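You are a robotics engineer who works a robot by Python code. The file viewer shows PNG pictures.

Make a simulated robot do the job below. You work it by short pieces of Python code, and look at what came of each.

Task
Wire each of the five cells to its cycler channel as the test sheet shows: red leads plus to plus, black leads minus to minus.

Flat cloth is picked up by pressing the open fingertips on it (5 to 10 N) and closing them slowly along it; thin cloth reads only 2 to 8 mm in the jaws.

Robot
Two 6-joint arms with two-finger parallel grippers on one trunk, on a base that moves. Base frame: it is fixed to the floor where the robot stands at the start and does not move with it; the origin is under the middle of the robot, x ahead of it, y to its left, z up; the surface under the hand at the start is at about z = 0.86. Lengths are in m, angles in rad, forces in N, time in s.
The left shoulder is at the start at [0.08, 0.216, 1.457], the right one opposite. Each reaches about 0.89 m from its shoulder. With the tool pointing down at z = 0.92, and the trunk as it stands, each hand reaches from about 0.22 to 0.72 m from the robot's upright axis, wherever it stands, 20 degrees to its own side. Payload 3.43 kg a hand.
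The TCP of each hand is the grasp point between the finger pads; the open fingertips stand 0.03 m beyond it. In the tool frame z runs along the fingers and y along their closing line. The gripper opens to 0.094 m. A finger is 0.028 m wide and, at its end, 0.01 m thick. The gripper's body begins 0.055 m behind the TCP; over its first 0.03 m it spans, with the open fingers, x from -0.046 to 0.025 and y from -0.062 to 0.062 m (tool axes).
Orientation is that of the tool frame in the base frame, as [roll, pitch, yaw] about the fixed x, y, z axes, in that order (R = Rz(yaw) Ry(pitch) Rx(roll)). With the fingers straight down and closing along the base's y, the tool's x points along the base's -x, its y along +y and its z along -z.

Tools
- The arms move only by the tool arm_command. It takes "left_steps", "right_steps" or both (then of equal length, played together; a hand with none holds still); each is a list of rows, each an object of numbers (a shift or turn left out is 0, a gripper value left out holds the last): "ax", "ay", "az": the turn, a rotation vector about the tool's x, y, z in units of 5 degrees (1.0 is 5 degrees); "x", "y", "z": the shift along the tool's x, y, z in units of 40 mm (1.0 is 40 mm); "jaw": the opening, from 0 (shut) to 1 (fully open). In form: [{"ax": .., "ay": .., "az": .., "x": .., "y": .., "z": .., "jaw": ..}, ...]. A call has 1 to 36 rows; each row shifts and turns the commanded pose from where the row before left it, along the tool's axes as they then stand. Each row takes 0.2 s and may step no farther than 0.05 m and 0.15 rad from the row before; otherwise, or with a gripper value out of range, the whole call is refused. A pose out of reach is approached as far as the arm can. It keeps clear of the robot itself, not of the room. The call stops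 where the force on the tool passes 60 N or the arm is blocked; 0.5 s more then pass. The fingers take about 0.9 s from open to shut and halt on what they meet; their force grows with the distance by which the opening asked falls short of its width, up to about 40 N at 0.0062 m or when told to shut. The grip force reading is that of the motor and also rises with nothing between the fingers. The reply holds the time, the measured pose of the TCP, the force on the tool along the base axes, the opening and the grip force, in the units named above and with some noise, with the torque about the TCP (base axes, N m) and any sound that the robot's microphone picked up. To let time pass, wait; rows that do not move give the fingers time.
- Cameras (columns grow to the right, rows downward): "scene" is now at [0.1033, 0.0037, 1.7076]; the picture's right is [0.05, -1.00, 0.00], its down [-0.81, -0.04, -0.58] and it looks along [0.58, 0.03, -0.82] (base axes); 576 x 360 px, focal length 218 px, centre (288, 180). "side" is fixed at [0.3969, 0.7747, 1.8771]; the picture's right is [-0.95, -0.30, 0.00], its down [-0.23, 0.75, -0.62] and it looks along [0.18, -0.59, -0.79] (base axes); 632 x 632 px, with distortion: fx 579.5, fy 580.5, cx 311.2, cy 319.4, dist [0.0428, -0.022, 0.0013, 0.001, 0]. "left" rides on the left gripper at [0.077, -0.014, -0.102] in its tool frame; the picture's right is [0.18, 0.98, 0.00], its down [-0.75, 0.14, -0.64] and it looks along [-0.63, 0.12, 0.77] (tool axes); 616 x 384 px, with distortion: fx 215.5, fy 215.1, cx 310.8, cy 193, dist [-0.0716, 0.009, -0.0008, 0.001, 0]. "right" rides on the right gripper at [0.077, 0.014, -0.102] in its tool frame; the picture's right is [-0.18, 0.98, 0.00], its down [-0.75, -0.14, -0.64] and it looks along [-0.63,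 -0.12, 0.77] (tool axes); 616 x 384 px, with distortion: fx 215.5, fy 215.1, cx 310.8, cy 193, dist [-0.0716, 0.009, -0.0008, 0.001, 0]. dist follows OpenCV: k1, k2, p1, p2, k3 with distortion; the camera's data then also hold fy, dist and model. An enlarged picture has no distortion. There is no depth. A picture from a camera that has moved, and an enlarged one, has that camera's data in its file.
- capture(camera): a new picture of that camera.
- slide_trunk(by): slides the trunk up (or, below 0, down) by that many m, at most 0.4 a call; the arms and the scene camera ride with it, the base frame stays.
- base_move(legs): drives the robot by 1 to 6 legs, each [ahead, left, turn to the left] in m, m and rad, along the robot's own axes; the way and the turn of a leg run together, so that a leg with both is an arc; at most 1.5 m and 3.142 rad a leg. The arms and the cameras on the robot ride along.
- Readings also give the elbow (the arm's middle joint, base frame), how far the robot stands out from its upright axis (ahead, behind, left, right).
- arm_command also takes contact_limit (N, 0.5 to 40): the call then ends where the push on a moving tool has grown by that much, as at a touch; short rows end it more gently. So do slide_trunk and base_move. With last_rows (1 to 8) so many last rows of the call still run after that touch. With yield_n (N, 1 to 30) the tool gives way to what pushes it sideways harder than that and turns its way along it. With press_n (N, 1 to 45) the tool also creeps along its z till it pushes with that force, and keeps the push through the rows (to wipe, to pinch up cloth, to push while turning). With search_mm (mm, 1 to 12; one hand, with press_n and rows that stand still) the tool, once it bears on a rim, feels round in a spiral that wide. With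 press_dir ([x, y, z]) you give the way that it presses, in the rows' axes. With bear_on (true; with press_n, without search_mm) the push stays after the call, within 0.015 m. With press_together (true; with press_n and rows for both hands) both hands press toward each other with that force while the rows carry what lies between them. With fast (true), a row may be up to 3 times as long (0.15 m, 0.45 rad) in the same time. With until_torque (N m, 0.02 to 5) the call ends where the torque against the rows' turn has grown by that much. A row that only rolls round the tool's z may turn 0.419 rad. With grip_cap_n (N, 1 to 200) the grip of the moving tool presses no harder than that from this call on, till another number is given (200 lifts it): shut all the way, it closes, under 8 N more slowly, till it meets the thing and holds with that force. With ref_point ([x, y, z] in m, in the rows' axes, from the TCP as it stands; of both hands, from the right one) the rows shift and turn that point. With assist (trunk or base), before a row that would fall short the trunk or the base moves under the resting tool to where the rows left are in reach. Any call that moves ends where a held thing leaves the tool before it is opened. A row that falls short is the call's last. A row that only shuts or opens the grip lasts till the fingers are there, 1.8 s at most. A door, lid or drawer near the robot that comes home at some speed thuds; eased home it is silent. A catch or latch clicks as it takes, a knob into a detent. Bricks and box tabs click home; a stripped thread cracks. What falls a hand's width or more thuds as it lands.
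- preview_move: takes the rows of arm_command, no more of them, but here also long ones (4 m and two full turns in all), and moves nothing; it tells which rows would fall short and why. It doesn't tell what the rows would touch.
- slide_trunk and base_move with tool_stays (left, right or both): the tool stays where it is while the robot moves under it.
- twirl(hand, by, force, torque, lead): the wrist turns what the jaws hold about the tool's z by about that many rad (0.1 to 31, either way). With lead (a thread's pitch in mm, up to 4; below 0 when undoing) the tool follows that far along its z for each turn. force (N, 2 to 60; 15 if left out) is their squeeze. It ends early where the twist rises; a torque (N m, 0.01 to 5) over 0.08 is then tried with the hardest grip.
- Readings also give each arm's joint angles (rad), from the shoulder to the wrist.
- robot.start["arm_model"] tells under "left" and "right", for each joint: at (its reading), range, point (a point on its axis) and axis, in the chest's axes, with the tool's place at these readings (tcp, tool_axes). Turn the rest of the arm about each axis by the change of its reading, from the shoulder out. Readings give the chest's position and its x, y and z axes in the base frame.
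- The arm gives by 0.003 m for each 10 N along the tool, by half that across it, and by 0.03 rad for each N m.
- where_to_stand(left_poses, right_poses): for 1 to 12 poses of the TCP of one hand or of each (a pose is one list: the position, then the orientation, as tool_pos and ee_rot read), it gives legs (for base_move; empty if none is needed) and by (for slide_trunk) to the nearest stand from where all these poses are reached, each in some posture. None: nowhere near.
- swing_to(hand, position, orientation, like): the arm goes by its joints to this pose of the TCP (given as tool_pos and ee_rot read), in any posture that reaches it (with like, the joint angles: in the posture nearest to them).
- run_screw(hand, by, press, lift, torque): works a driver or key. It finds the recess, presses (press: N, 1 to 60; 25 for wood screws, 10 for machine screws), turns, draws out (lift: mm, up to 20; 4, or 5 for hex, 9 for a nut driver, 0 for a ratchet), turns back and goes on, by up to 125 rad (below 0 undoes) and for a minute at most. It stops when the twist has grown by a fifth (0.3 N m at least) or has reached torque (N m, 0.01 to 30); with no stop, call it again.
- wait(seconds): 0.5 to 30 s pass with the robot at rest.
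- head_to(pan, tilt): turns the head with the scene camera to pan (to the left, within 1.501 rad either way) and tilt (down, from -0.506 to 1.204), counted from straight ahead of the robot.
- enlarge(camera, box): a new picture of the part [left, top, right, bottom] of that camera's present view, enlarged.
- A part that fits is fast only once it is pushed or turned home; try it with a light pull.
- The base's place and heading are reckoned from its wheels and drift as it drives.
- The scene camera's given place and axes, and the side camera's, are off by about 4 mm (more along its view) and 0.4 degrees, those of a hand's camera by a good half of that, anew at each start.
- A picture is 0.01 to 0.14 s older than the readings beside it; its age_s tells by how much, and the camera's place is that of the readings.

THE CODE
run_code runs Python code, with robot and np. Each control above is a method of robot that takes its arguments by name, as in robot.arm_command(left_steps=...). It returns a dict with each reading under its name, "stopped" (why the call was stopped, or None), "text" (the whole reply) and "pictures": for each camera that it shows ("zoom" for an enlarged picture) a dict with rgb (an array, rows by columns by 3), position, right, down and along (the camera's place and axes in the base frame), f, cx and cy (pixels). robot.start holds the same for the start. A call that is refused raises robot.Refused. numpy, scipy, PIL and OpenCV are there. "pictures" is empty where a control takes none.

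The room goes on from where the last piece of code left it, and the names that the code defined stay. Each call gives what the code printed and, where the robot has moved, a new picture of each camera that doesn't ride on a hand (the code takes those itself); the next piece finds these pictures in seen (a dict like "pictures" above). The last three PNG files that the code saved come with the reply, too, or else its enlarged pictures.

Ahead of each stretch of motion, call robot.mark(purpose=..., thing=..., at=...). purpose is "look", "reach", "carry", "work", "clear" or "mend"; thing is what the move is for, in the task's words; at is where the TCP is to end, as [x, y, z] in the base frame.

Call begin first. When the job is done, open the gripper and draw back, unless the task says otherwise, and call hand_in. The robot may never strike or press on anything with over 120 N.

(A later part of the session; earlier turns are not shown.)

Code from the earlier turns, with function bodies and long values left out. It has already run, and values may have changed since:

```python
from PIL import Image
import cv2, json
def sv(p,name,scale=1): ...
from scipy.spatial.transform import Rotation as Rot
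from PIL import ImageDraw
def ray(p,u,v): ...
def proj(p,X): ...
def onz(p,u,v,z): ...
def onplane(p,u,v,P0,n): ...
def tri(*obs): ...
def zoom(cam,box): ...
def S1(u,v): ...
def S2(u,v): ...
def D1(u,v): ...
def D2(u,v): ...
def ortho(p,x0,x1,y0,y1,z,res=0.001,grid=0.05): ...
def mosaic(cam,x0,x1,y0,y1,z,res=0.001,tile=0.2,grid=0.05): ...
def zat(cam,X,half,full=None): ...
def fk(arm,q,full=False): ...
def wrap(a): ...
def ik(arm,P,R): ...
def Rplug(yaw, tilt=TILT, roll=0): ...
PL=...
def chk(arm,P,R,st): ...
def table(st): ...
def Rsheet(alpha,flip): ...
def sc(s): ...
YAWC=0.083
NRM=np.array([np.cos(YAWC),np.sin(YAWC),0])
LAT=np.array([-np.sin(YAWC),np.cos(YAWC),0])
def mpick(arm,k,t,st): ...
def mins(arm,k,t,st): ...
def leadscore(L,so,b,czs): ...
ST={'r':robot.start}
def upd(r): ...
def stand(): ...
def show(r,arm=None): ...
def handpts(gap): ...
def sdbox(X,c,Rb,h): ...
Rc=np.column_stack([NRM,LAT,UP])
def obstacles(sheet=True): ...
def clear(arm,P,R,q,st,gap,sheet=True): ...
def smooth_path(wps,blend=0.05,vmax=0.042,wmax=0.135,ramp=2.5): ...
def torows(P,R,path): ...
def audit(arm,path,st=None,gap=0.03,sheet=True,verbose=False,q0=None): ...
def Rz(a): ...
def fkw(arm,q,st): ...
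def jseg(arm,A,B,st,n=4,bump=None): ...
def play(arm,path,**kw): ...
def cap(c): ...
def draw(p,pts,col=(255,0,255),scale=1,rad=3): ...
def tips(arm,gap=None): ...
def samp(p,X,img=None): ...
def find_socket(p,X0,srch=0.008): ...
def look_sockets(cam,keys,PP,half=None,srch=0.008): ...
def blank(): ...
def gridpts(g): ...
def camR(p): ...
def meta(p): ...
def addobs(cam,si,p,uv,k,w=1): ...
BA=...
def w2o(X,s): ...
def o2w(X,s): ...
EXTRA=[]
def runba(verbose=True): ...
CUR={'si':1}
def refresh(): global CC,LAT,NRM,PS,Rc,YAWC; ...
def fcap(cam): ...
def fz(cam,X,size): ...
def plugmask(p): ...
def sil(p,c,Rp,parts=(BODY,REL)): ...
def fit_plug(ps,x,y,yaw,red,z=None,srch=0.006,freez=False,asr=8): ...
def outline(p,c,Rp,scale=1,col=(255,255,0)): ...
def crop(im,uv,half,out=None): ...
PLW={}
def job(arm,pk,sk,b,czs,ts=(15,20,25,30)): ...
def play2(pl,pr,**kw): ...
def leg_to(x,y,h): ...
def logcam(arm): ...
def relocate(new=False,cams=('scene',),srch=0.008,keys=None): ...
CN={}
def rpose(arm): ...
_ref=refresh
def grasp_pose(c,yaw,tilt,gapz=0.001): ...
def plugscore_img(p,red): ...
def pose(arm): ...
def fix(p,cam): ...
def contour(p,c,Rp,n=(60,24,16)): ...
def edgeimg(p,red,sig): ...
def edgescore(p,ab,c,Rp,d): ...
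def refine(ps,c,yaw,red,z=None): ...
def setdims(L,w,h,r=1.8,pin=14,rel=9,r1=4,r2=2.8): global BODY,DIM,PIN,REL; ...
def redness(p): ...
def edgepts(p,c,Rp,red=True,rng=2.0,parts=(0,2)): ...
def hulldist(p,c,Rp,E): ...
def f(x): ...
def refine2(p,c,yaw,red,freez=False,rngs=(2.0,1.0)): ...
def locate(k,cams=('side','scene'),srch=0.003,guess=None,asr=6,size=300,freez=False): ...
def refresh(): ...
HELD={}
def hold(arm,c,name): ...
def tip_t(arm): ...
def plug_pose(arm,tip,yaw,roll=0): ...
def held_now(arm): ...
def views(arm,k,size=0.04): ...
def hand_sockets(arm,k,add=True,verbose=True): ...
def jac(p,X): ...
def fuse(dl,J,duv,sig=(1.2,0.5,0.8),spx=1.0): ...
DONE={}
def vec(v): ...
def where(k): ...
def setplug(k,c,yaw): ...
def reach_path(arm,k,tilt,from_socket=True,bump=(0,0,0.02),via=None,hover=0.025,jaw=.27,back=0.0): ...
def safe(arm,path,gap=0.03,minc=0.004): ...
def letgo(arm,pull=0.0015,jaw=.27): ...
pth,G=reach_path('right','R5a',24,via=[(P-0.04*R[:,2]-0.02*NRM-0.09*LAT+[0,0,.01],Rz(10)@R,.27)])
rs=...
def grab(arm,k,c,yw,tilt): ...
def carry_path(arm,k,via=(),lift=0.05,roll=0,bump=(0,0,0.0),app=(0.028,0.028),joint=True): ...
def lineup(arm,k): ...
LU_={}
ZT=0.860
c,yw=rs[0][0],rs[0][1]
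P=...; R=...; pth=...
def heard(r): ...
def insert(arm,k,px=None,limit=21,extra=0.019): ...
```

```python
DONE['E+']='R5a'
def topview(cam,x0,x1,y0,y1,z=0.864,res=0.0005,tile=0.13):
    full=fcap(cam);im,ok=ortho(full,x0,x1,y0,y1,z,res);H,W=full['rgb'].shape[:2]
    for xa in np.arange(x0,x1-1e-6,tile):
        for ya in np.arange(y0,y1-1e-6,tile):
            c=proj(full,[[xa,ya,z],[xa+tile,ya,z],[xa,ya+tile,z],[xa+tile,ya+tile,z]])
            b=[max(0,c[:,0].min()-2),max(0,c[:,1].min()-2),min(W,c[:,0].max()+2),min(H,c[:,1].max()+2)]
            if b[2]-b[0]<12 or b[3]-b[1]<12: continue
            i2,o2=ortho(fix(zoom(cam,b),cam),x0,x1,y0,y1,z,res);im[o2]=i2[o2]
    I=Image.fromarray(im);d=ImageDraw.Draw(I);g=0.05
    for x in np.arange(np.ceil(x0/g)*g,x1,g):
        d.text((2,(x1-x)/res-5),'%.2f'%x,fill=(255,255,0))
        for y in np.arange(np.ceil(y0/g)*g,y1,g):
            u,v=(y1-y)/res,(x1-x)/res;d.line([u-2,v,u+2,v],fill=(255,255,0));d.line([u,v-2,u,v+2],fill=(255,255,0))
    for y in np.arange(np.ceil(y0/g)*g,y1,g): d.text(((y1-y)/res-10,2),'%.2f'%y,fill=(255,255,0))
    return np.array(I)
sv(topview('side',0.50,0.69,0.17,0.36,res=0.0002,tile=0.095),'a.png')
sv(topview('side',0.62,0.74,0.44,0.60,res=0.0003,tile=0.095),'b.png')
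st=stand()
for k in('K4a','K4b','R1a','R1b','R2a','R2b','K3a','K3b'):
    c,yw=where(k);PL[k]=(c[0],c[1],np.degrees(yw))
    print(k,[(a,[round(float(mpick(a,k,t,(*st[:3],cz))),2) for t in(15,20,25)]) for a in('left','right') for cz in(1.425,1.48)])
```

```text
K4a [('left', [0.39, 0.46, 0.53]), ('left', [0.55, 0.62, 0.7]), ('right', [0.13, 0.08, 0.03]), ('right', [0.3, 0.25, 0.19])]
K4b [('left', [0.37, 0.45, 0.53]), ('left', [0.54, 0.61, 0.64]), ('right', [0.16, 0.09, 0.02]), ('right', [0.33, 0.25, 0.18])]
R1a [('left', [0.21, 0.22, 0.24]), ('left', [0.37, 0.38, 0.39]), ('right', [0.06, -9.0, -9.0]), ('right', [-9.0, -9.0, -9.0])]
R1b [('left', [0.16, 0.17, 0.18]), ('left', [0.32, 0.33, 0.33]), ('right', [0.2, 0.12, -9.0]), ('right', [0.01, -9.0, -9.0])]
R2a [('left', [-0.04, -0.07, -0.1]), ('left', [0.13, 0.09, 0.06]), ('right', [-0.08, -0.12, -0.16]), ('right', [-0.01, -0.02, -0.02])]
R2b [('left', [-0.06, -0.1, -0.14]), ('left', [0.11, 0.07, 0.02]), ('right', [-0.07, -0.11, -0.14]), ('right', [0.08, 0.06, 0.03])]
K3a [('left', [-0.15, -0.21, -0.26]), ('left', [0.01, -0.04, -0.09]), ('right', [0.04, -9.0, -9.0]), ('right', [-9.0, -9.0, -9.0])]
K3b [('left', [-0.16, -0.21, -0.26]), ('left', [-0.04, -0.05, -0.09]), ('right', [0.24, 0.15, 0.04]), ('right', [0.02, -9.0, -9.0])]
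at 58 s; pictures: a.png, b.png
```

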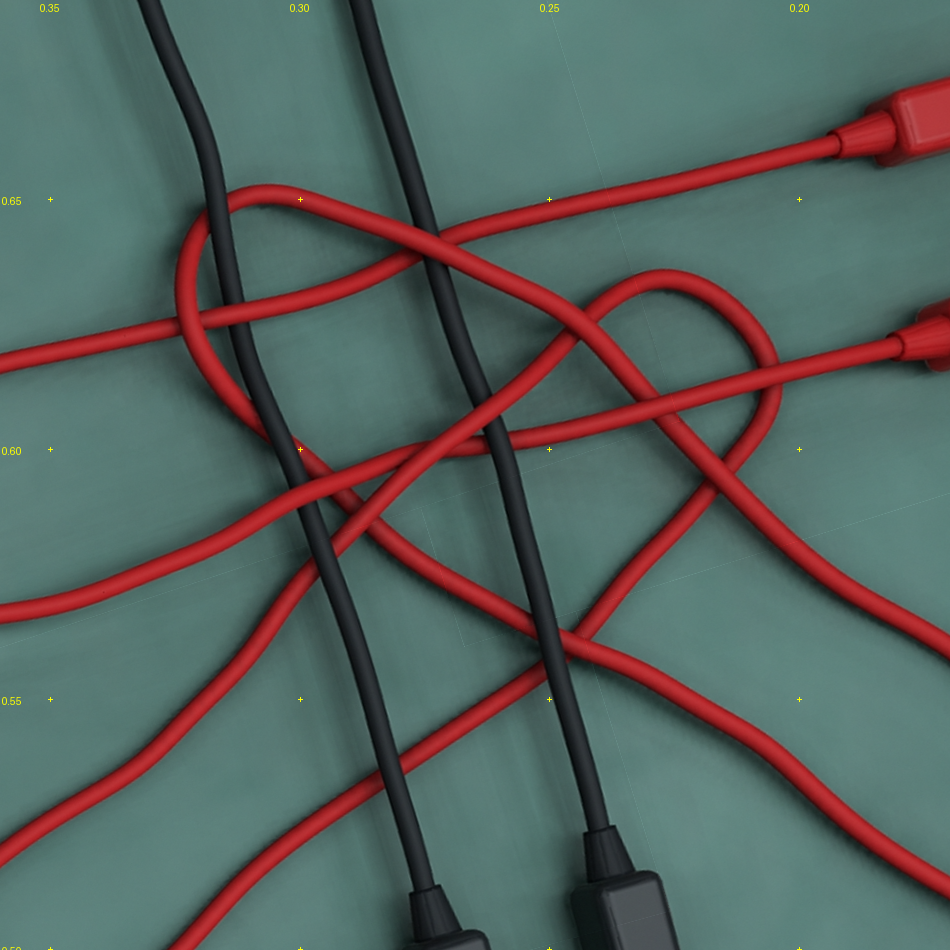

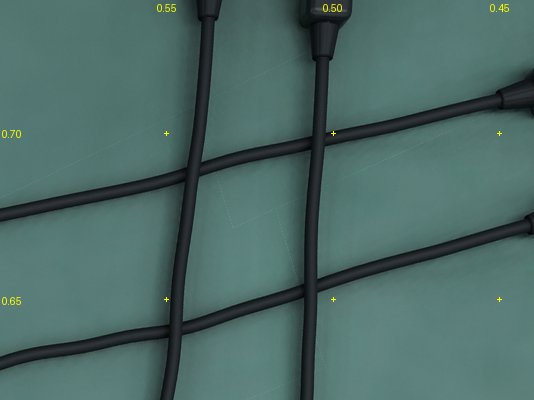

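```python
P0=dict(PS)
for k in PL:
    c,yw=where(k);PL[k]=(c[0],c[1],np.degrees(yw))
JL=[('R3a','A+'),('K1b','A-'),('K2a','B-'),('R2a','B+'),('R1a','C+'),('R1b','1+'),('K3b','C-'),('K3a','1-'),('R3b','2+'),('K1a','2-'),('K2b','4-'),('R2b','4+')]
for b in [(0.125,0.12,0.15),(0.13,0.16,0.083),(0.13,0.08,0.083),(0.15,0.15,0.2)]:
    print(b)
    for cz in (1.47,1.5):
      for a in('left','right'): print('  ',cz,a[0],' '.join('%s>%s %5.2f/%d'%(pk,sk,*job(a,pk,sk,b,[cz])[:2]) for pk,sk in JL))
blank()
```

```text
(0.125, 0.12, 0.15)
   1.47 l R3a>A+  0.10/15 K1b>A-  0.46/30 K2a>B-  0.17/15 R2a>B+  0.26/30 R1a>C+  0.48/30 R1b>1+  0.32/30 K3b>C-  0.02/15 K3a>1-  0.01/15 R3b>2+  0.08/15 K1a>2-  0.30/30 K2b>4-  0.36/25 R2b>4+  0.23/20
   1.47 r R3a>A+ -9.00/30 K1b>A- -9.00/30 K2a>B- -9.00/30 R2a>B+ -0.00/15 R1a>C+  0.32/15 R1b>1+  0.22/20 K3b>C-  0.11/15 K3a>1-  0.14/15 R3b>2+  0.35/30 K1a>2- -9.00/30 K2b>4- -9.00/30 R2b>4+ -0.01/15
   1.5 l R3a>A+  0.19/15 K1b>A-  0.30/30 K2a>B-  0.03/15 R2a>B+  0.35/20 R1a>C+  0.33/30 R1b>1+  0.41/30 K3b>C-  0.07/20 K3a>1-  0.10/15 R3b>2+  0.17/15 K1a>2-  0.15/30 K2b>4-  0.26/20 R2b>4+  0.32/15
   1.5 r R3a>A+ -9.00/30 K1b>A- -9.00/30 K2a>B- -9.00/30 R2a>B+  0.04/20 R1a>C+  0.22/15 R1b>1+  0.25/25 K3b>C-  0.20/15 K3a>1-  0.24/15 R3b>2+  0.34/25 K1a>2- -9.00/30 K2b>4- -9.00/30 R2b>4+  0.08/15
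(0.13, 0.16, 0.083)
   1.47 l R3a>A+  0.07/15 K1b>A-  0.64/30 K2a>B-  0.35/15 R2a>B+  0.30/30 R1a>C+  0.50/30 R1b>1+  0.29/30 K3b>C-  0.03/15 K3a>1-  0.01/15 R3b>2+  0.06/15 K1a>2-  0.30/30 K2b>4-  0.41/30 R2b>4+  0.27/30
   1.47 r R3a>A+ -9.00/30 K1b>A- -9.00/30 K2a>B- -9.00/30 R2a>B+  0.00/15 R1a>C+  0.31/20 R1b>1+  0.23/15 K3b>C-  0.08/15 K3a>1-  0.10/15 R3b>2+  0.34/30 K1a>2- -9.00/30 K2b>4- -9.00/30 R2b>4+ -0.01/15
   1.5 l R3a>A+  0.17/15 K1b>A-  0.48/30 K2a>B-  0.21/15 R2a>B+  0.39/30 R1a>C+  0.36/30 R1b>1+  0.38/30 K3b>C-  0.08/20 K3a>1-  0.11/15 R3b>2+  0.15/15 K1a>2-  0.34/30 K2b>4-  0.40/25 R2b>4+  0.35/30
   1.5 r R3a>A+ -9.00/30 K1b>A- -9.00/30 K2a>B- -9.00/30 R2a>B+  0.05/15 R1a>C+  0.29/15 R1b>1+  0.31/20 K3b>C-  0.17/15 K3a>1-  0.20/15 R3b>2+  0.42/30 K1a>2- -9.00/30 K2b>4- -9.00/30 R2b>4+  0.08/15
(0.13, 0.08, 0.083)
   1.47 l R3a>A+  0.13/15 K1b>A-  0.47/30 K2a>B-  0.21/15 R2a>B+  0.21/20 R1a>C+  0.53/30 R1b>1+  0.30/30 K3b>C- -0.00/15 K3a>1- -0.01/15 R3b>2+  0.08/20 K1a>2-  0.29/30 K2b>4-  0.31/30 R2b>4+  0.18/20
   1.47 r R3a>A+ -9.00/30 K1b>A- -9.00/30 K2a>B- -9.00/30 R2a>B+ -0.11/30 R1a>C+  0.12/15 R1b>1+  0.06/25 K3b>C-  0.18/15 K3a>1-  0.18/20 R3b>2+  0.21/25 K1a>2- -9.00/30 K2b>4- -9.00/30 R2b>4+  0.00/15
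   1.5 l R3a>A+  0.22/15 K1b>A-  0.31/30 K2a>B-  0.07/15 R2a>B+  0.30/20 R1a>C+  0.54/30 R1b>1+  0.39/30 K3b>C-  0.09/15 K3a>1-  0.08/15 R3b>2+  0.17/20 K1a>2-  0.14/30 K2b>4-  0.29/15 R2b>4+  0.27/20
   1.5 r R3a>A+ -9.00/30 K1b>A- -9.00/30 K2a>B- -9.00/30 R2a>B+ -9.00/30 R1a>C+ -9.00/30 R1b>1+ -9.00/30 K3b>C-  0.21/15 K3a>1-  0.06/20 R3b>2+  0.06/25 K1a>2- -9.00/30 K2b>4- -9.00/30 R2b>4+  0.01/20
(0.15, 0.15, 0.2)
   1.47 l R3a>A+  0.08/15 K1b>A-  0.60/30 K2a>B-  0.31/15 R2a>B+  0.30/30 R1a>C+  0.48/30 R1b>1+  0.30/30 K3b>C-  0.03/15 K3a>1-  0.01/15 R3b>2+  0.06/15 K1a>2-  0.31/30 K2b>4-  0.42/30 R2b>4+  0.26/30
   1.47 r R3a>A+  0.16/30 K1b>A- -9.00/30 K2a>B- -9.00/30 R2a>B+ -0.01/15 R1a>C+  0.24/15 R1b>1+  0.18/15 K3b>C-  0.06/15 K3a>1-  0.08/15 R3b>2+  0.27/30 K1a>2- -9.00/30 K2b>4- -9.00/30 R2b>4+ -0.02/15
   1.5 l R3a>A+  0.17/15 K1b>A-  0.44/30 K2a>B-  0.16/15 R2a>B+  0.38/30 R1a>C+  0.33/30 R1b>1+  0.39/30 K3b>C-  0.08/20 K3a>1-  0.11/15 R3b>2+  0.16/15 K1a>2-  0.29/30 K2b>4-  0.35/25 R2b>4+  0.35/25
   1.5 r R3a>A+  0.03/30 K1b>A- -9.00/30 K2a>B- -9.00/30 R2a>B+  0.08/15 R1a>C+  0.33/15 R1b>1+  0.27/15 K3b>C-  0.15/15 K3a>1-  0.17/15 R3b>2+  0.35/30 K1a>2- -9.00/30 K2b>4- -9.00/30 R2b>4+  0.07/15
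at 58 s; pictures: a.png
```

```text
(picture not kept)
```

```python
P,R=pose('right')
robot.mark(purpose='clear',thing='red lead in cell E plus',at=[0.66,-0.22,0.985])
letgo('right');P,R=pose('right')
pth=smooth_path([(P,R,.27),(P-0.045*R[:,2],R,.27),(np.array([0.66,-0.22,0.985]),R,.27)],blend=0.03)
if safe('right',pth):
    r=play('right',pth);show(r,'right')
    pE=fz('scene',np.array([0.72,-0.2,0.87]),0.2);sv(pE,'a.png',1.6)
    robot.mark(purpose='reach',thing='red lead for cell A',at=[0.47,0.42,0.895])
    r=upd(robot.base_move(legs=[leg_to(0.135,0.155,0.1)]));print(r['stopped'])
    r=upd(robot.slide_trunk(by=1.502-stand()[3]));show(r)
    relocate(True,('scene',),0.012)
```

```text
light pull: F(n,l,z) [ 0.6248  0.3776 -2.9   ] moved [-1.055   0.4924 -0.8685] []
  rows 9 joint margin 0.30 (8, array([ 0.14, -0.24,  0.  ,  2.27, -0.04, -1.61,  0.06])) reach 0.172 jump 0.13 {'cycler/fing': (0.01, 0), 'cycler/body': (0.016, 0), 'table': (0.042, 0)}
t 62.0 stopped: None
  right [ 0.6602 -0.2208  0.9856] [-3.135  0.422 -3.053] F [-0.1, -0.6, -0.7] T [-0.04, 0.03, 0.04] gap 0.0257 0.0 q [ 0.15 -0.24  0.    2.27 -0.03 -1.61  0.06]
  stand [ 0.1879 -0.0825  0.2989  1.4248] ["right joints allow a turn about the tool's z of: [2.793, -2.967]"]
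None
t 65.4 stopped: None
  left [0.3814 0.4557 1.0469] [-3.141  0.001 -3.041] F [0.2, -0.3, 0.2] T [0.02, 0.01, 0.0] gap 0.0942 0.0 q [ 0.3  -0.38  0.    2.38  0.   -2.   -0.3 ]
  right [ 0.5702 -0.0737  1.0616] [-3.133  0.425  3.028] F [1.5, 0.3, 0.3] T [0.01, 0.05, 0.01] gap 0.0257 0.0 q [ 0.14 -0.24  0.    2.27 -0.04 -1.61  0.06]
  stand [0.135  0.1542 0.0998 1.5029] []
scene 20 sockets
grid [0.7807 0.1538 0.8996 0.0852 0.1944 0.1077] sd [2.1253 2.0769 0.7452 3.4037 0.1623 0.0754]
scene [ 1.8783 -0.0959  1.8625 -1.0379 -2.6835 -1.4699] rms 0.45949910426077883
side [-2.6121  1.2432  3.2921  1.3002 -0.6167 -0.5763] rms 0.23325247697872328
left [-0.5867 -0.6703 -1.058   0.5603 -1.3006  0.7701] rms 0.11017603846880726
right [ 0.7176 -0.3975 -2.2456  0.1705  0.5284 -0.9577] rms 0.4439217567953018
{0: array([0., 0., 0.]), 1: array([0.1833, 1.4209, 0.0368]), 2: array([-1.5113,  2.3218,  0.7111]), 3: array([-0.1705, -2.1929, -2.462 ])}
at 65 s; pictures: scene, side, a.png
```

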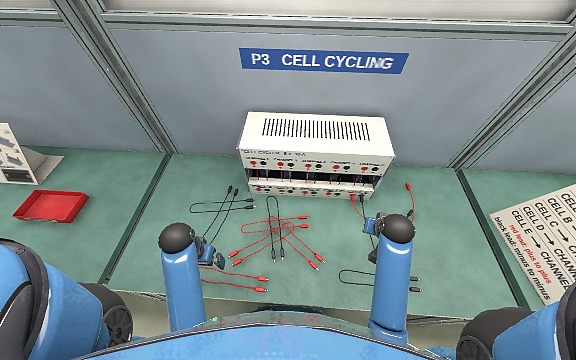

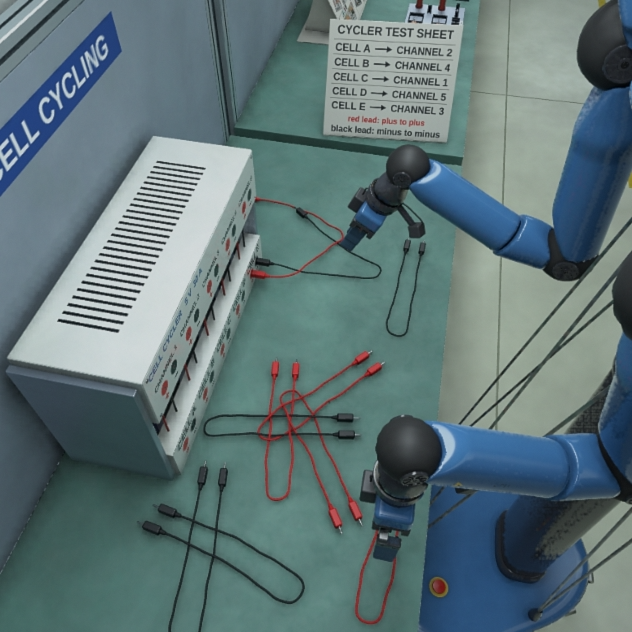

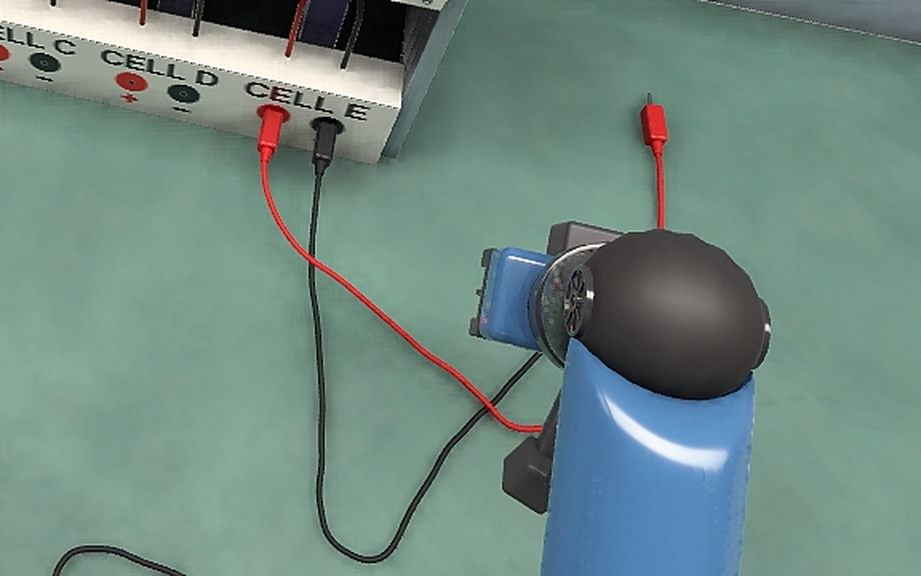

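```python
def refresh():
    global ZT
    _ref();ZT=0.860
refresh()
def letgo(arm,pull=0.0015,jaw=.27):
    P,R=pose(arm);F=Rc.T@np.array(ST['r'][arm+'_force']);d=Rc@(F*[0.00065,0.0002,0.00012])+NRM*-pull
    d=np.clip(d,-0.012,0.012)
    r=upd(robot.arm_command(**{arm+'_steps':torows(P,R,[(P+d,R,None)])+[{'x':0.0}]*2}))
    print('  light pull: F(n,l,z)',Rc.T@np.array(r[arm+'_force']),'moved',Rc.T@(pose(arm)[0]-P)*1e3,heard(r))
    r=upd(robot.arm_command(**{arm+'_steps':[{'jaw':jaw}]}));return r
rs,im0=locate('R3a',('side','scene'));setplug('R3a',(rs[0][0]+rs[1][0])/2,(rs[0][1]+rs[1][1])/2)
pth,G=reach_path('left','R3a',18,from_socket=False,bump=(0,0,0.0))
pth=[(a,b,max(.27,1-(i+1)*0.16)) for i,(a,b,_) in enumerate(pth)]
if safe('left',pth):
    robot.mark(purpose='reach',thing='red lead for cell A',at=vec(G))
    r=play('left',pth);show(r,'left')
    rs,im=locate('R3a',('left',),size=400);rs2,_=locate('R3a',('left',),size=400,freez=True)
    p=fz('left',np.mean(tips('left'),0),0.025)
    sv(np.hstack([im,cv2.resize(draw(p,tips('left')),(642,400))]),'a.png')
```

```text
R3a side [0.4659 0.4236 0.8665] 129.3 fill 0.85 edges 37 res 0.17
  R3a scene [0.4662 0.4239 0.8665] 128.5 fill 0.90 edges 61 res 0.24
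  rows 20 joint margin 0.01 (0, array([ 0.29, -0.38,  0.  ,  2.37, -0.  , -2.  , -0.26])) reach 0.180 jump 0.15 {'table': (0.026, 19)}
at 65 s; pictures: scene, side, 735_zoom.png, 737_zoom.png
```

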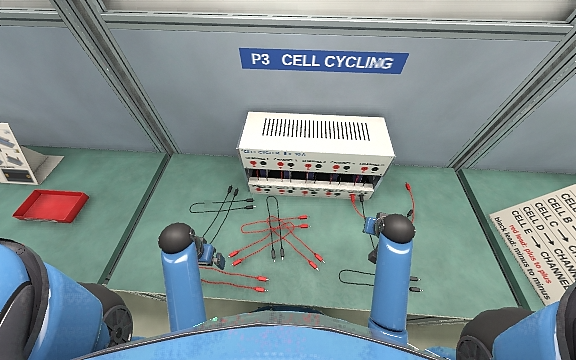

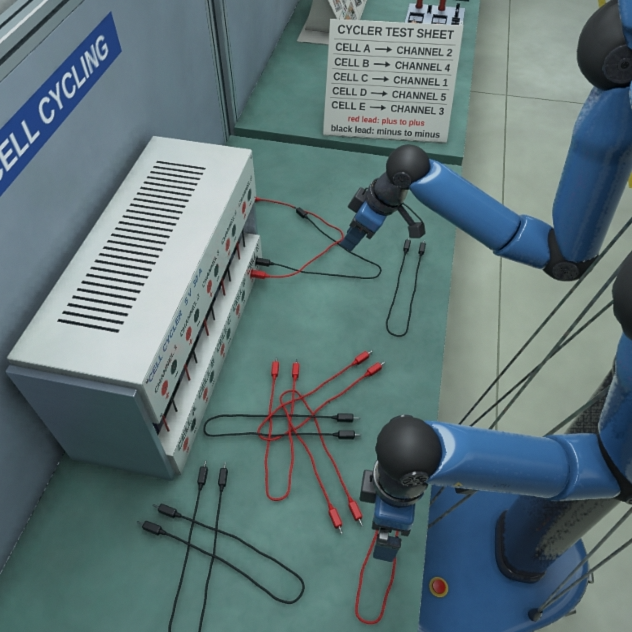

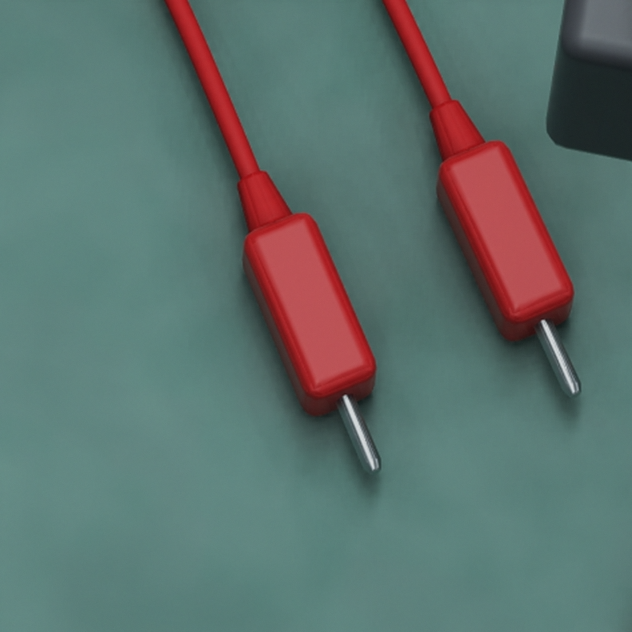

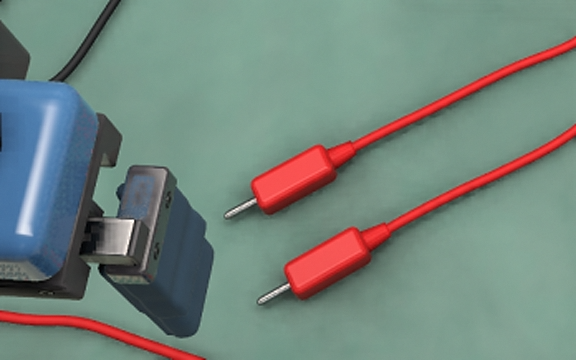

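```python
robot.mark(purpose='reach',thing='red lead for cell A',at=vec(G))
r=play('left',pth);show(r,'left')
rs,im=locate('R3a',('left',),size=400);rs2,_=locate('R3a',('left',),size=400,freez=True)
p=fz('left',np.mean(tips('left'),0),0.025)
sv(np.hstack([im,cv2.resize(draw(p,tips('left')),(642,400))]),'a.png');print([np.round(proj(p,t),1) for t in tips('left')])
sv(draw(p,tips('left'),scale=2),'b.png')
```

```text
t 69.8 stopped: None
  left [0.4718 0.4173 0.9179] [ 3.14   0.315 -0.891] F [-0.2, 0.4, -0.3] T [0.02, -0.01, -0.01] gap 0.0254 0.0 q [-0.13 -0.1   0.    1.71 -0.24 -1.81  2.25]
  stand [0.1355 0.1546 0.0998 1.5029] ["left joints allow a turn about the tool's z of: [5.236, -0.698]"]
  R3a left [0.4637 0.4263 0.8665] 129.0 fill 0.84 edges 50 res 0.11
  R3a left [0.4648 0.4253 0.868 ] 129.3 fill 0.84 edges 55 res 0.16
[array([201.1, 269.7]), array([379.7, 297. ]), array([229.9,  84.9]), array([429.6, 119.4])]
at 70 s; pictures: scene, side, a.png, b.png
```

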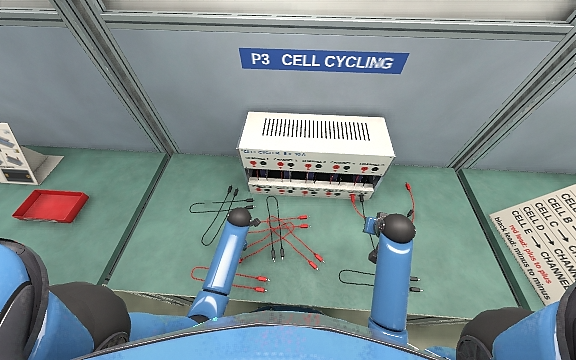

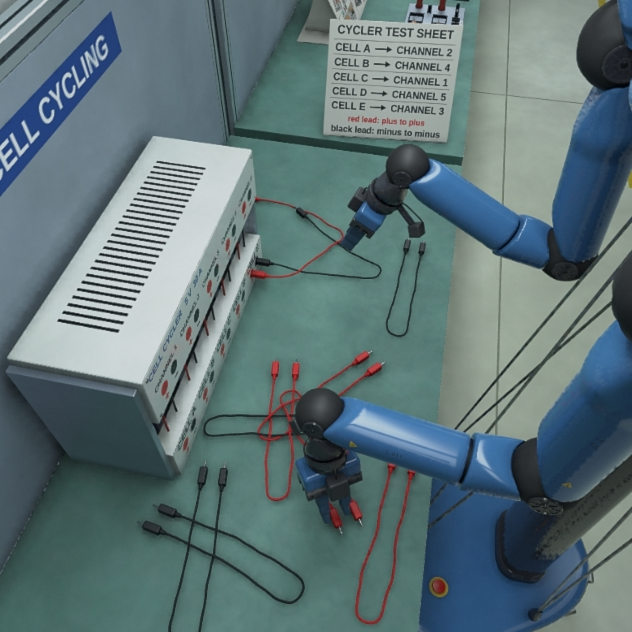

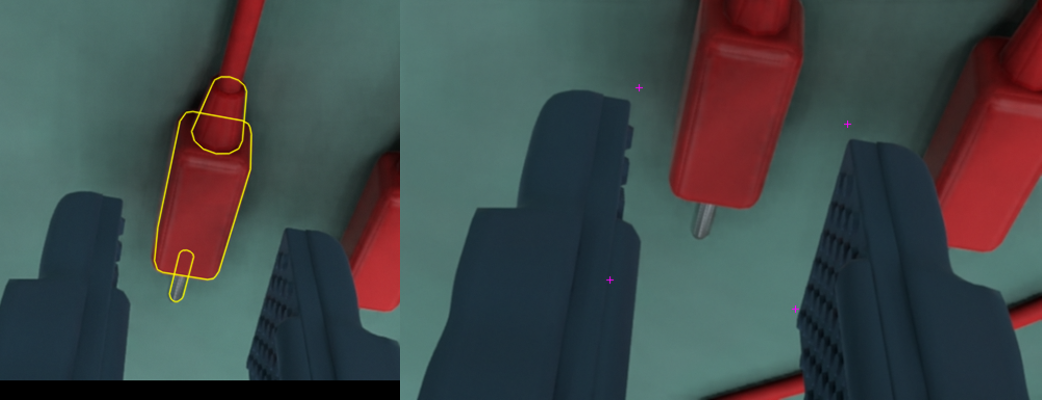

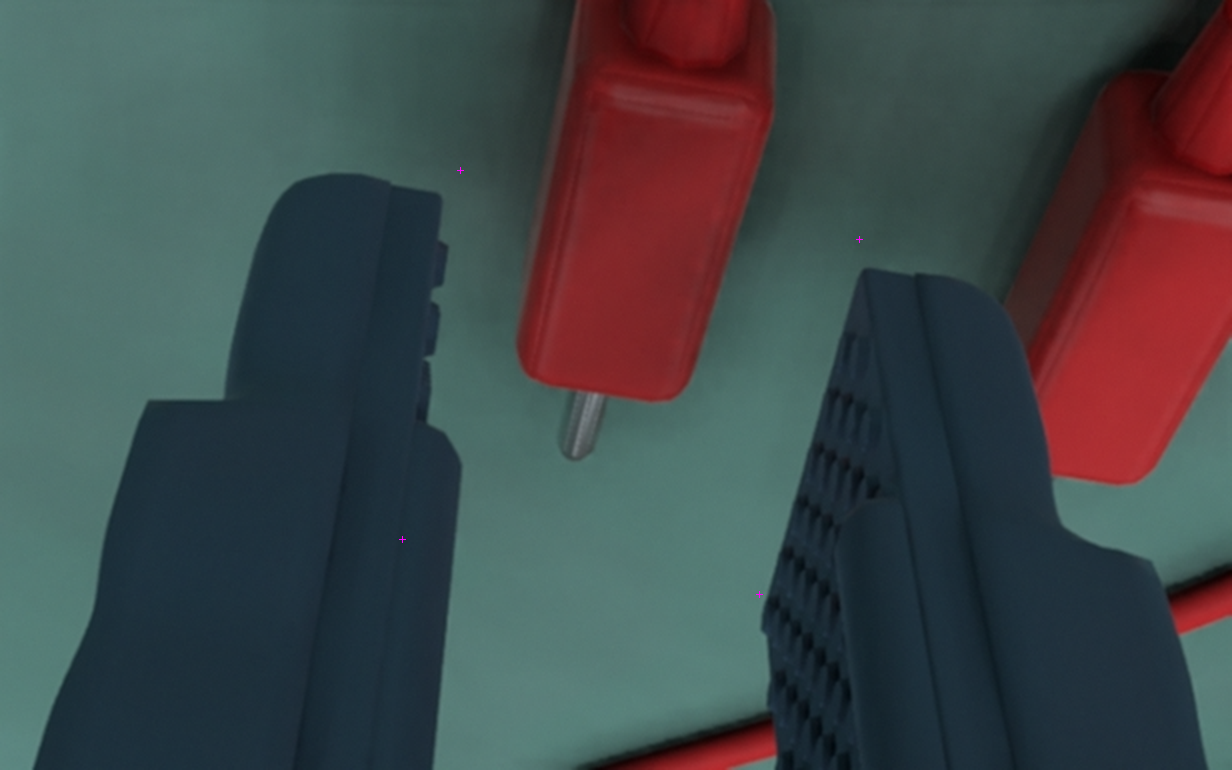

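```python
def finger_constraint(arm,p,uv):
    raw=p['raw'];o,d=ray(raw,*uv);c=camR(raw).T@d;xy=c[:2]/c[2]
    Xc=CN[arm][1].T@(np.array([0.0137,0,0.0297])-CN[arm][0])
    def e(g,ce,se):
        E=ce[arm];c=Rot.from_rotvec(E[3:]).as_matrix().T@(Xc-E[:3]);return (c[:2]/c[2]-xy)*c[2]/np.array([0.00012,0.0004])
    EXTRA.append(e)
finger_constraint('left',p,((442+864)/4-.25,(195+268)/4-.25))
pr_=fz('right',np.mean(tips('right'),0),0.025);sv(draw(pr_,tips('right'),scale=2),'a.png')
```

```text
at 70 s; pictures: a.png
```

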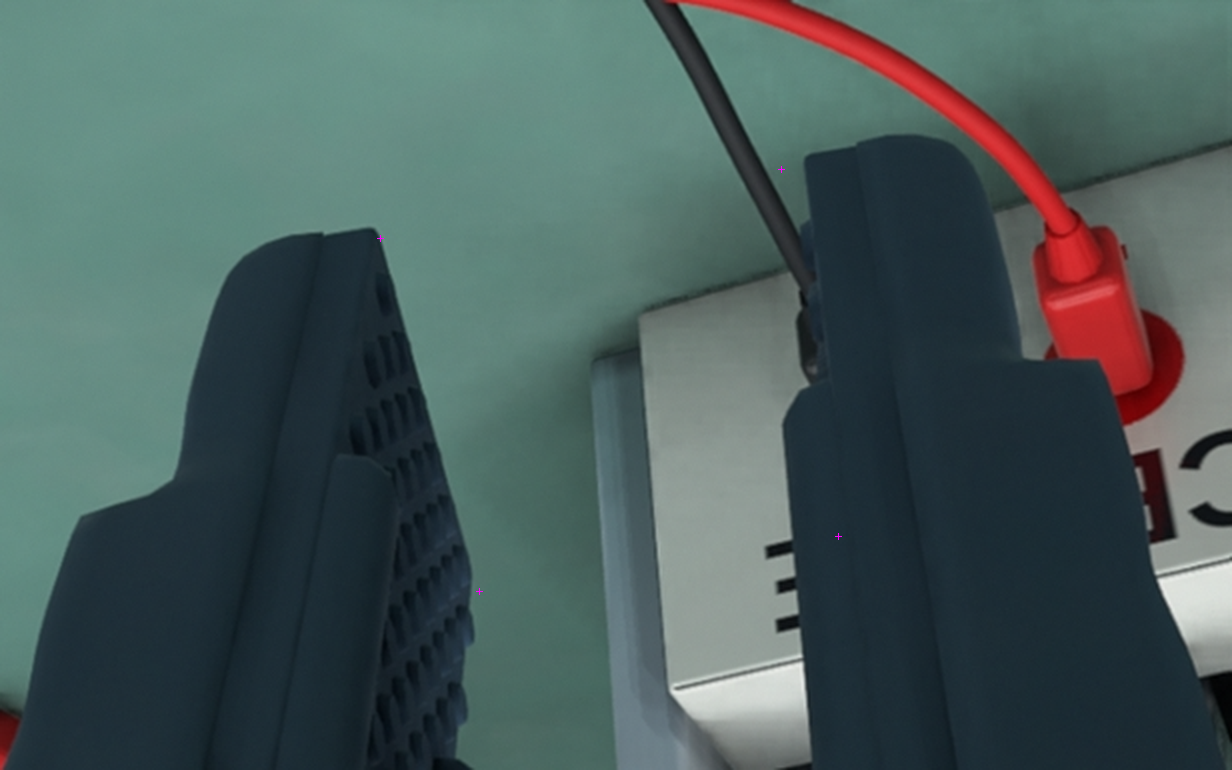

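```python
finger_constraint('right',pr_,((376+804)/4-.25,(228+154)/4-.25))
runba();refresh()
rs,im=locate('R3a',('left',),size=400);rs2,_=locate('R3a',('left',),size=400,freez=True)
c,yw=rs[0][0],rs[0][1]
if grab('left','R3a',c,yw,18):
    pth,Ppre=carry_path('left','A+',lift=0.04,bump=(0,0,0.01))
    if safe('left',pth,0.013):
        robot.mark(purpose='carry',thing='red lead to cell A plus',at=vec(Ppre))
        r=play('left',pth);show(r,'left');sv(lineup('left','A+'),'a.png')
```

```text
grid [0.7817 0.1527 0.8997 0.0852 0.1944 0.1077] sd [1.3902 1.1004 0.7241 3.2724 0.1623 0.0753]
scene [ 3.0486 -0.8807  2.2358 -1.0281 -2.6727 -1.4551] rms 0.4594819233812835
side [-3.1728  0.104   4.0013  1.315  -0.6119 -0.5556] rms 0.2336566117818995
left [-0.1022 -1.5749 -2.6271 -0.0408 -1.056  -0.421 ] rms 0.15626644094684858
right [ 0.1059  0.4456 -1.1076  0.0573  0.4129 -1.7547] rms 0.4536912761345561
{0: array([0., 0., 0.]), 1: array([0.1903, 1.4314, 0.0345]), 2: array([-1.2255,  2.6463,  0.7081]), 3: array([-0.0674, -2.0944, -2.4645])}
  R3a left [0.4646 0.4248 0.8665] 129.1 fill 0.86 edges 49 res 0.11
  R3a left [0.4659 0.4237 0.8682] 129.5 fill 0.86 edges 55 res 0.15
  grab: None gap 0.0129 40.3 F [0.0, -0.2, 0.3] err [-0.2605  0.3753  0.0958]
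held {'c': array([-0.0013,  0.    ,  0.0295]), 'a': array([-0.9513,  0.    ,  0.3083]), 'tilt': np.float64(0.3133585710859492), 'name': 'R3a'}
  rows 21 joint margin 0.17 (2, array([-0.13, -0.09,  0.  ,  1.75, -0.24, -1.83,  2.13])) reach 0.088 jump 0.13 {'cycler/fing': (0.025, 20), 'cycler/body': (0.021, 20), 'table': (0.008, 0)}
t 76.2 stopped: None
  left [0.7161 0.3832 0.928 ] [-3.141  0.318 -3.058] F [0.2, 0.0, -0.5] T [0.0, -0.01, 0.05] gap 0.0129 40.2 q [-0.1   0.3   0.    1.26 -0.03 -1.24  0.09]
  stand [0.1357 0.1539 0.0998 1.5029] ["left joints allow a turn about the tool's z of: [2.967, -2.793]"]
  hand sees [('A-', 72, np.float64(12.09)), ('B+', 72, np.float64(12.03)), ('B-', 72, np.float64(12.09))] shift n,l,z [-0.6481  1.7515 -0.2909]
  socket - tip (n,l,z) [ 6.022   0.3976 -1.2698] axis [0.0985 0.2946]
  side: disc edges 72 px/mm [[-13.0, -4.8, -2.3], [-2.7, 12.3, -6.2]]
at 76 s; pictures: scene, side, a.png
```

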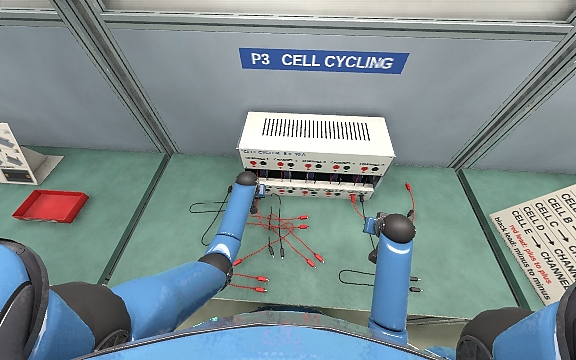

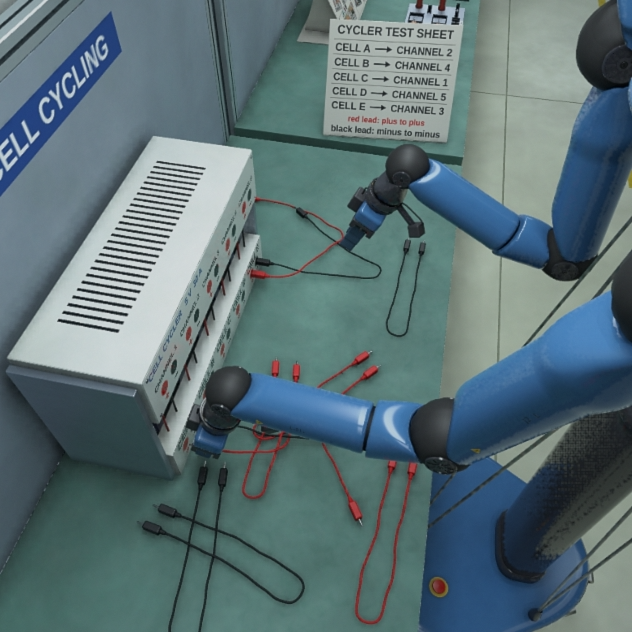

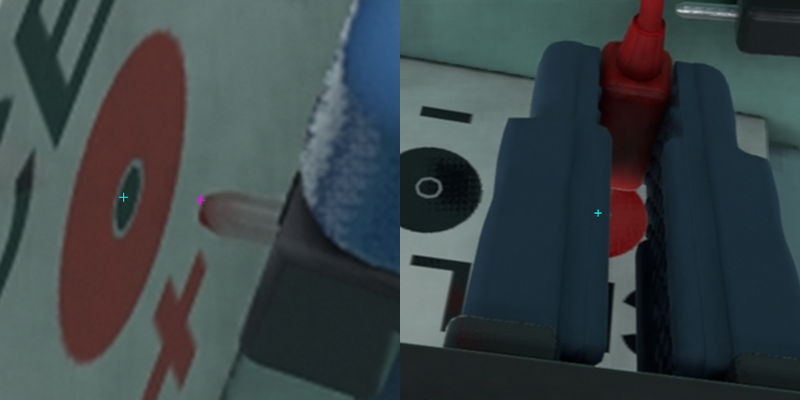

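```python
ok=insert('left','A+',px=(-2,9))
if ok: DONE['A+']='R3a'
sv(topview('side',0.42,0.80,0.05,0.62,res=0.0006),'a.png')
```

```text
insert A+ aim [ 5.9597 -0.043  -0.7979] moved [19.6854 -0.4442 -0.1159] depth 13.7 F [-6.9601  1.9817  0.5   ] ['heard: snap'] stopped in row 14 (l of 14
at 80 s; pictures: scene, side, a.png
```

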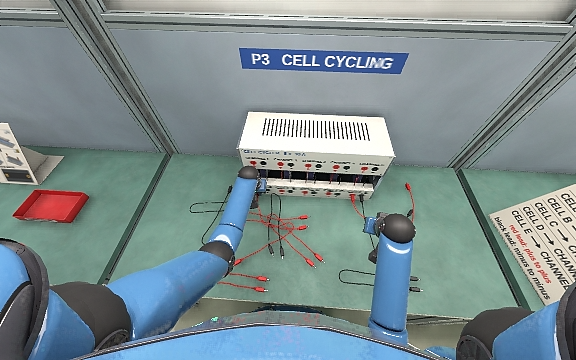

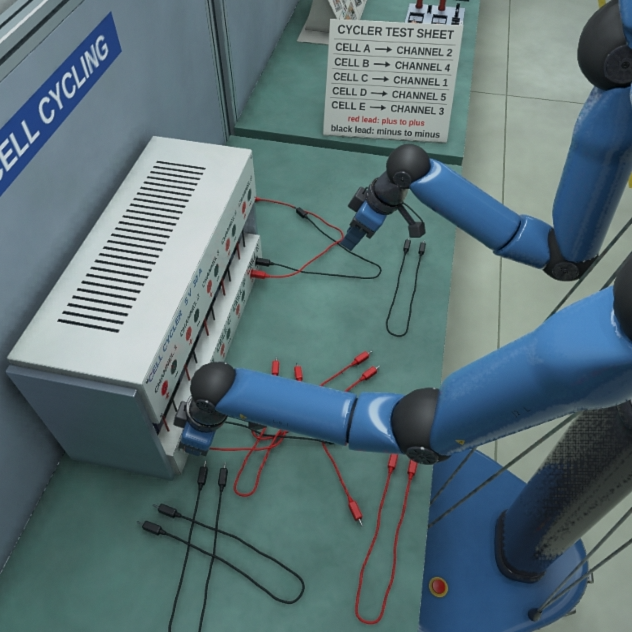

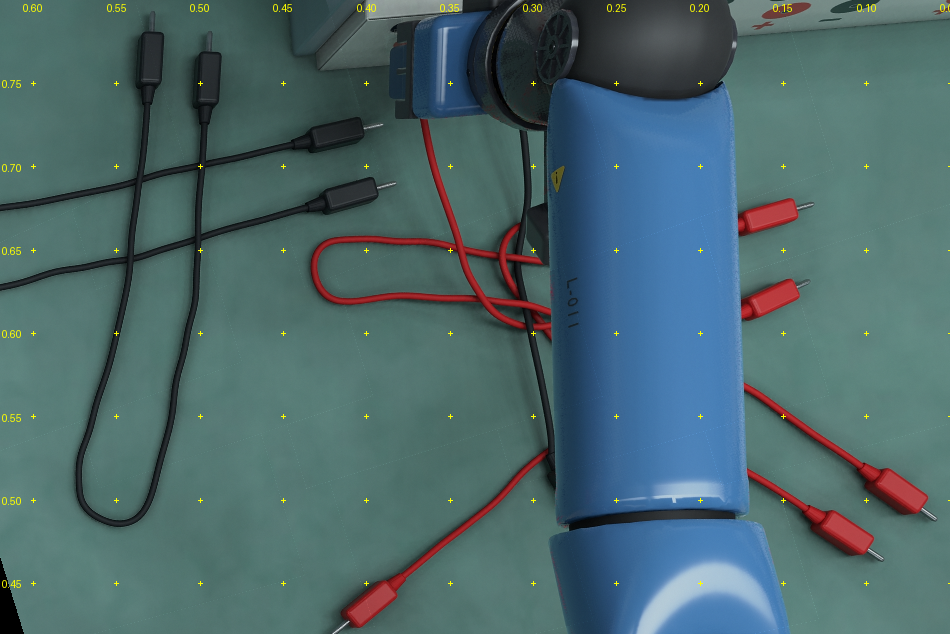

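```python
def sockname(k): return ('cell ' if k[0] in 'ABCDE' else 'channel ')+k[0]+(' plus' if k[1]=='+' else ' minus')
def colr(k): return 'red' if k[0]=='R' or k[-1]=='+' else 'black'
def release(arm,k):
    P,R=pose(arm);robot.mark(purpose='clear',thing=colr(k)+' lead in '+sockname(k),at=vec(P-0.035*R[:,2]));letgo(arm)
def go_hover(arm,pk,sk,tilt,**kw):
    pth,G=reach_path(arm,pk,tilt,**kw)
    if not safe(arm,pth): return None
    robot.mark(purpose='reach',thing=colr(pk)+' lead for '+sockname(sk),at=vec(G))
    r=play(arm,pth)
    if r['stopped']: show(r,arm);return None
    rs,im=locate(pk,(arm,),size=400,srch=0.006)
    return rs[0],im
def good(res,pk):
    c,yw=where(pk);ok=res[2]>0.7 and res[3]>=28 and np.linalg.norm((res[0]-c)[:2])<0.008 and abs(wrap(res[1]-yw))<0.15
    if not ok: print('  fit doubtful',res[:5],c,yw)
    return ok
def go_carry(arm,pk,sk,**kw):
    pth,Ppre=carry_path(arm,sk,**kw)
    if not safe(arm,pth,0.013): return None
    robot.mark(purpose='carry',thing=colr(pk)+' lead to '+sockname(sk),at=vec(Ppre))
    r=play(arm,pth);show(r,arm)
    if r['stopped']: return None
    return lineup(arm,sk)
rs,im0=locate('K1b',('side',));setplug('K1b',rs[0][0],rs[0][1])
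release('left','A+');P,R=pose('left')
h=go_hover('left','K1b','A-',28,via=[(P-0.04*R[:,2]-0.012*NRM+0.04*LAT,R,.27)],bump=(0,0,0))
ims=[]
if h:
    res,im=h;ims.append(im)
    if good(res,'K1b') and grab('left','K1b',res[0],res[1],28):
        im2=go_carry('left','K1b','A-',lift=0.085,app=(0.022,0.05))
        if im2 is not None: ims.append(im2)
    sv(np.hstack(ims),'a.png')
```

```text
K1b side [0.7511 0.4966 0.8665] -3.5 fill 0.92 edges 37 res 0.08
  light pull: F(n,l,z) [ 3.5365  2.7171 -1.1   ] moved [-0.2082  0.3349 -0.7219] []
  rows 7 joint margin 0.66 (2, array([-0.03,  0.27,  0.  ,  1.4 , -0.01, -1.35,  0.01])) reach 0.069 jump 0.17 {'cycler/fing': (0.009, 0), 'cycler/body': (0.004, 0), 'table': (0.026, 6)}
  K1b left [0.749  0.4991 0.8665] -2.7 fill 0.97 edges 43 res 0.10
  grab: None gap 0.0131 40.4 F [-1.1, -2.8, 4.0] err [ 0.0612 -0.8367 -1.7756]
held {'c': array([-0.0016,  0.    ,  0.0302]), 'a': array([-0.8847,  0.    ,  0.4661]), 'tilt': np.float64(0.4848434947698373), 'name': 'K1b'}
  rows 11 joint margin 0.77 (7, array([-0.18,  0.15,  0.  ,  1.56, -0.08, -1.24,  0.16])) reach 0.057 jump 0.14 {'cycler/fing': (0.005, 4), 'cycler/body': (0.012, 0), 'table': (0.006, 0)}
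t 87.0 stopped: stopped in row 9 (left hand): the held thing left the tool; the commanded pose is now the measured one
  left [0.7089 0.3842 0.9727] [ 3.125  0.474 -3.085] F [0.5, 0.9, -0.3] T [-0.04, 0.03, -0.02] gap 0.0001 31.7 q [-0.11  0.18  0.    1.52 -0.05 -1.23  0.07]
  stand [0.1367 0.1581 0.0997 1.5014] ["left joints allow a turn about the tool's z of: [2.967, -2.793]", 'heard: thud', 'stopped in row 9 (left hand): the held thing left the tool; the commanded pose is now the measured one']
at 87 s; pictures: scene, side, a.png
```

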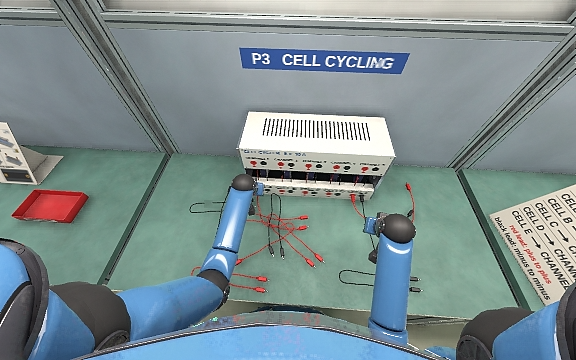

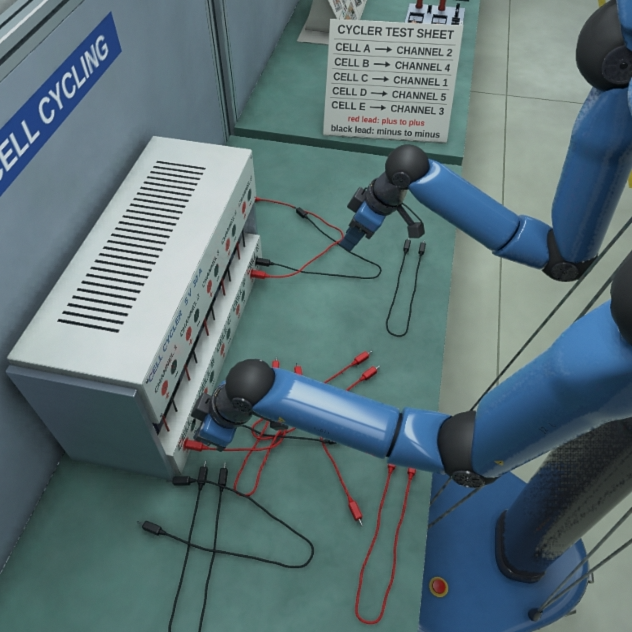

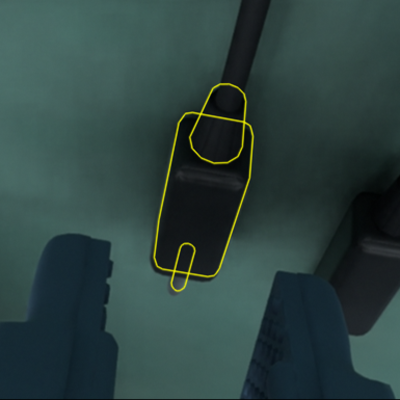

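```python
sv(topview('side',0.45,0.83,0.28,0.64,res=0.0004),'a.png')
for k in('1+','3+','5-','A-','C+','D-'):
    p=fz('side',PS[k],0.03);cs,m,rad,res=find_socket(p,PS[k]);p2=fz('scene',PS[k],0.03);cs2,m2,_,_=find_socket(p2,PS[k]);print(k,Rc.T@(cs-PS[k])*1e3,m,Rc.T@(cs2-PS[k])*1e3,m2)
sv(fz('side',np.array([0.745,0.44,0.88]),0.06),'b.png')
c_=HELD['left'];print([np.round(Rc.T@(P_+R_@tip_t('left')-PS['A+'])*1e3) for P_,R_,_ in carry_path('left','A-')[0][:1]])
```

```text
1+ [-0.     -0.1078 -0.4246] 72 [-0.      1.3041 -0.0831] 72
3+ [-0.     -0.1226 -0.41  ] 72 [-0.      1.5066 -0.0867] 72
5- [ 0.     -0.0842 -0.1421] 72 [-0.      1.4959  0.4917] 72
A- [ 0.      0.0433 -0.4453] 60 [-0.      1.1957 -0.1069] 72
C+ [-0.      0.0442 -0.1526] 72 [-0.      1.2449  0.0733] 72
D- [-0.      0.1011  0.192 ] 72 [-0.      1.2202 -0.045 ] 72
[array([-8.,  3., 52.])]
at 87 s; pictures: a.png, b.png
```

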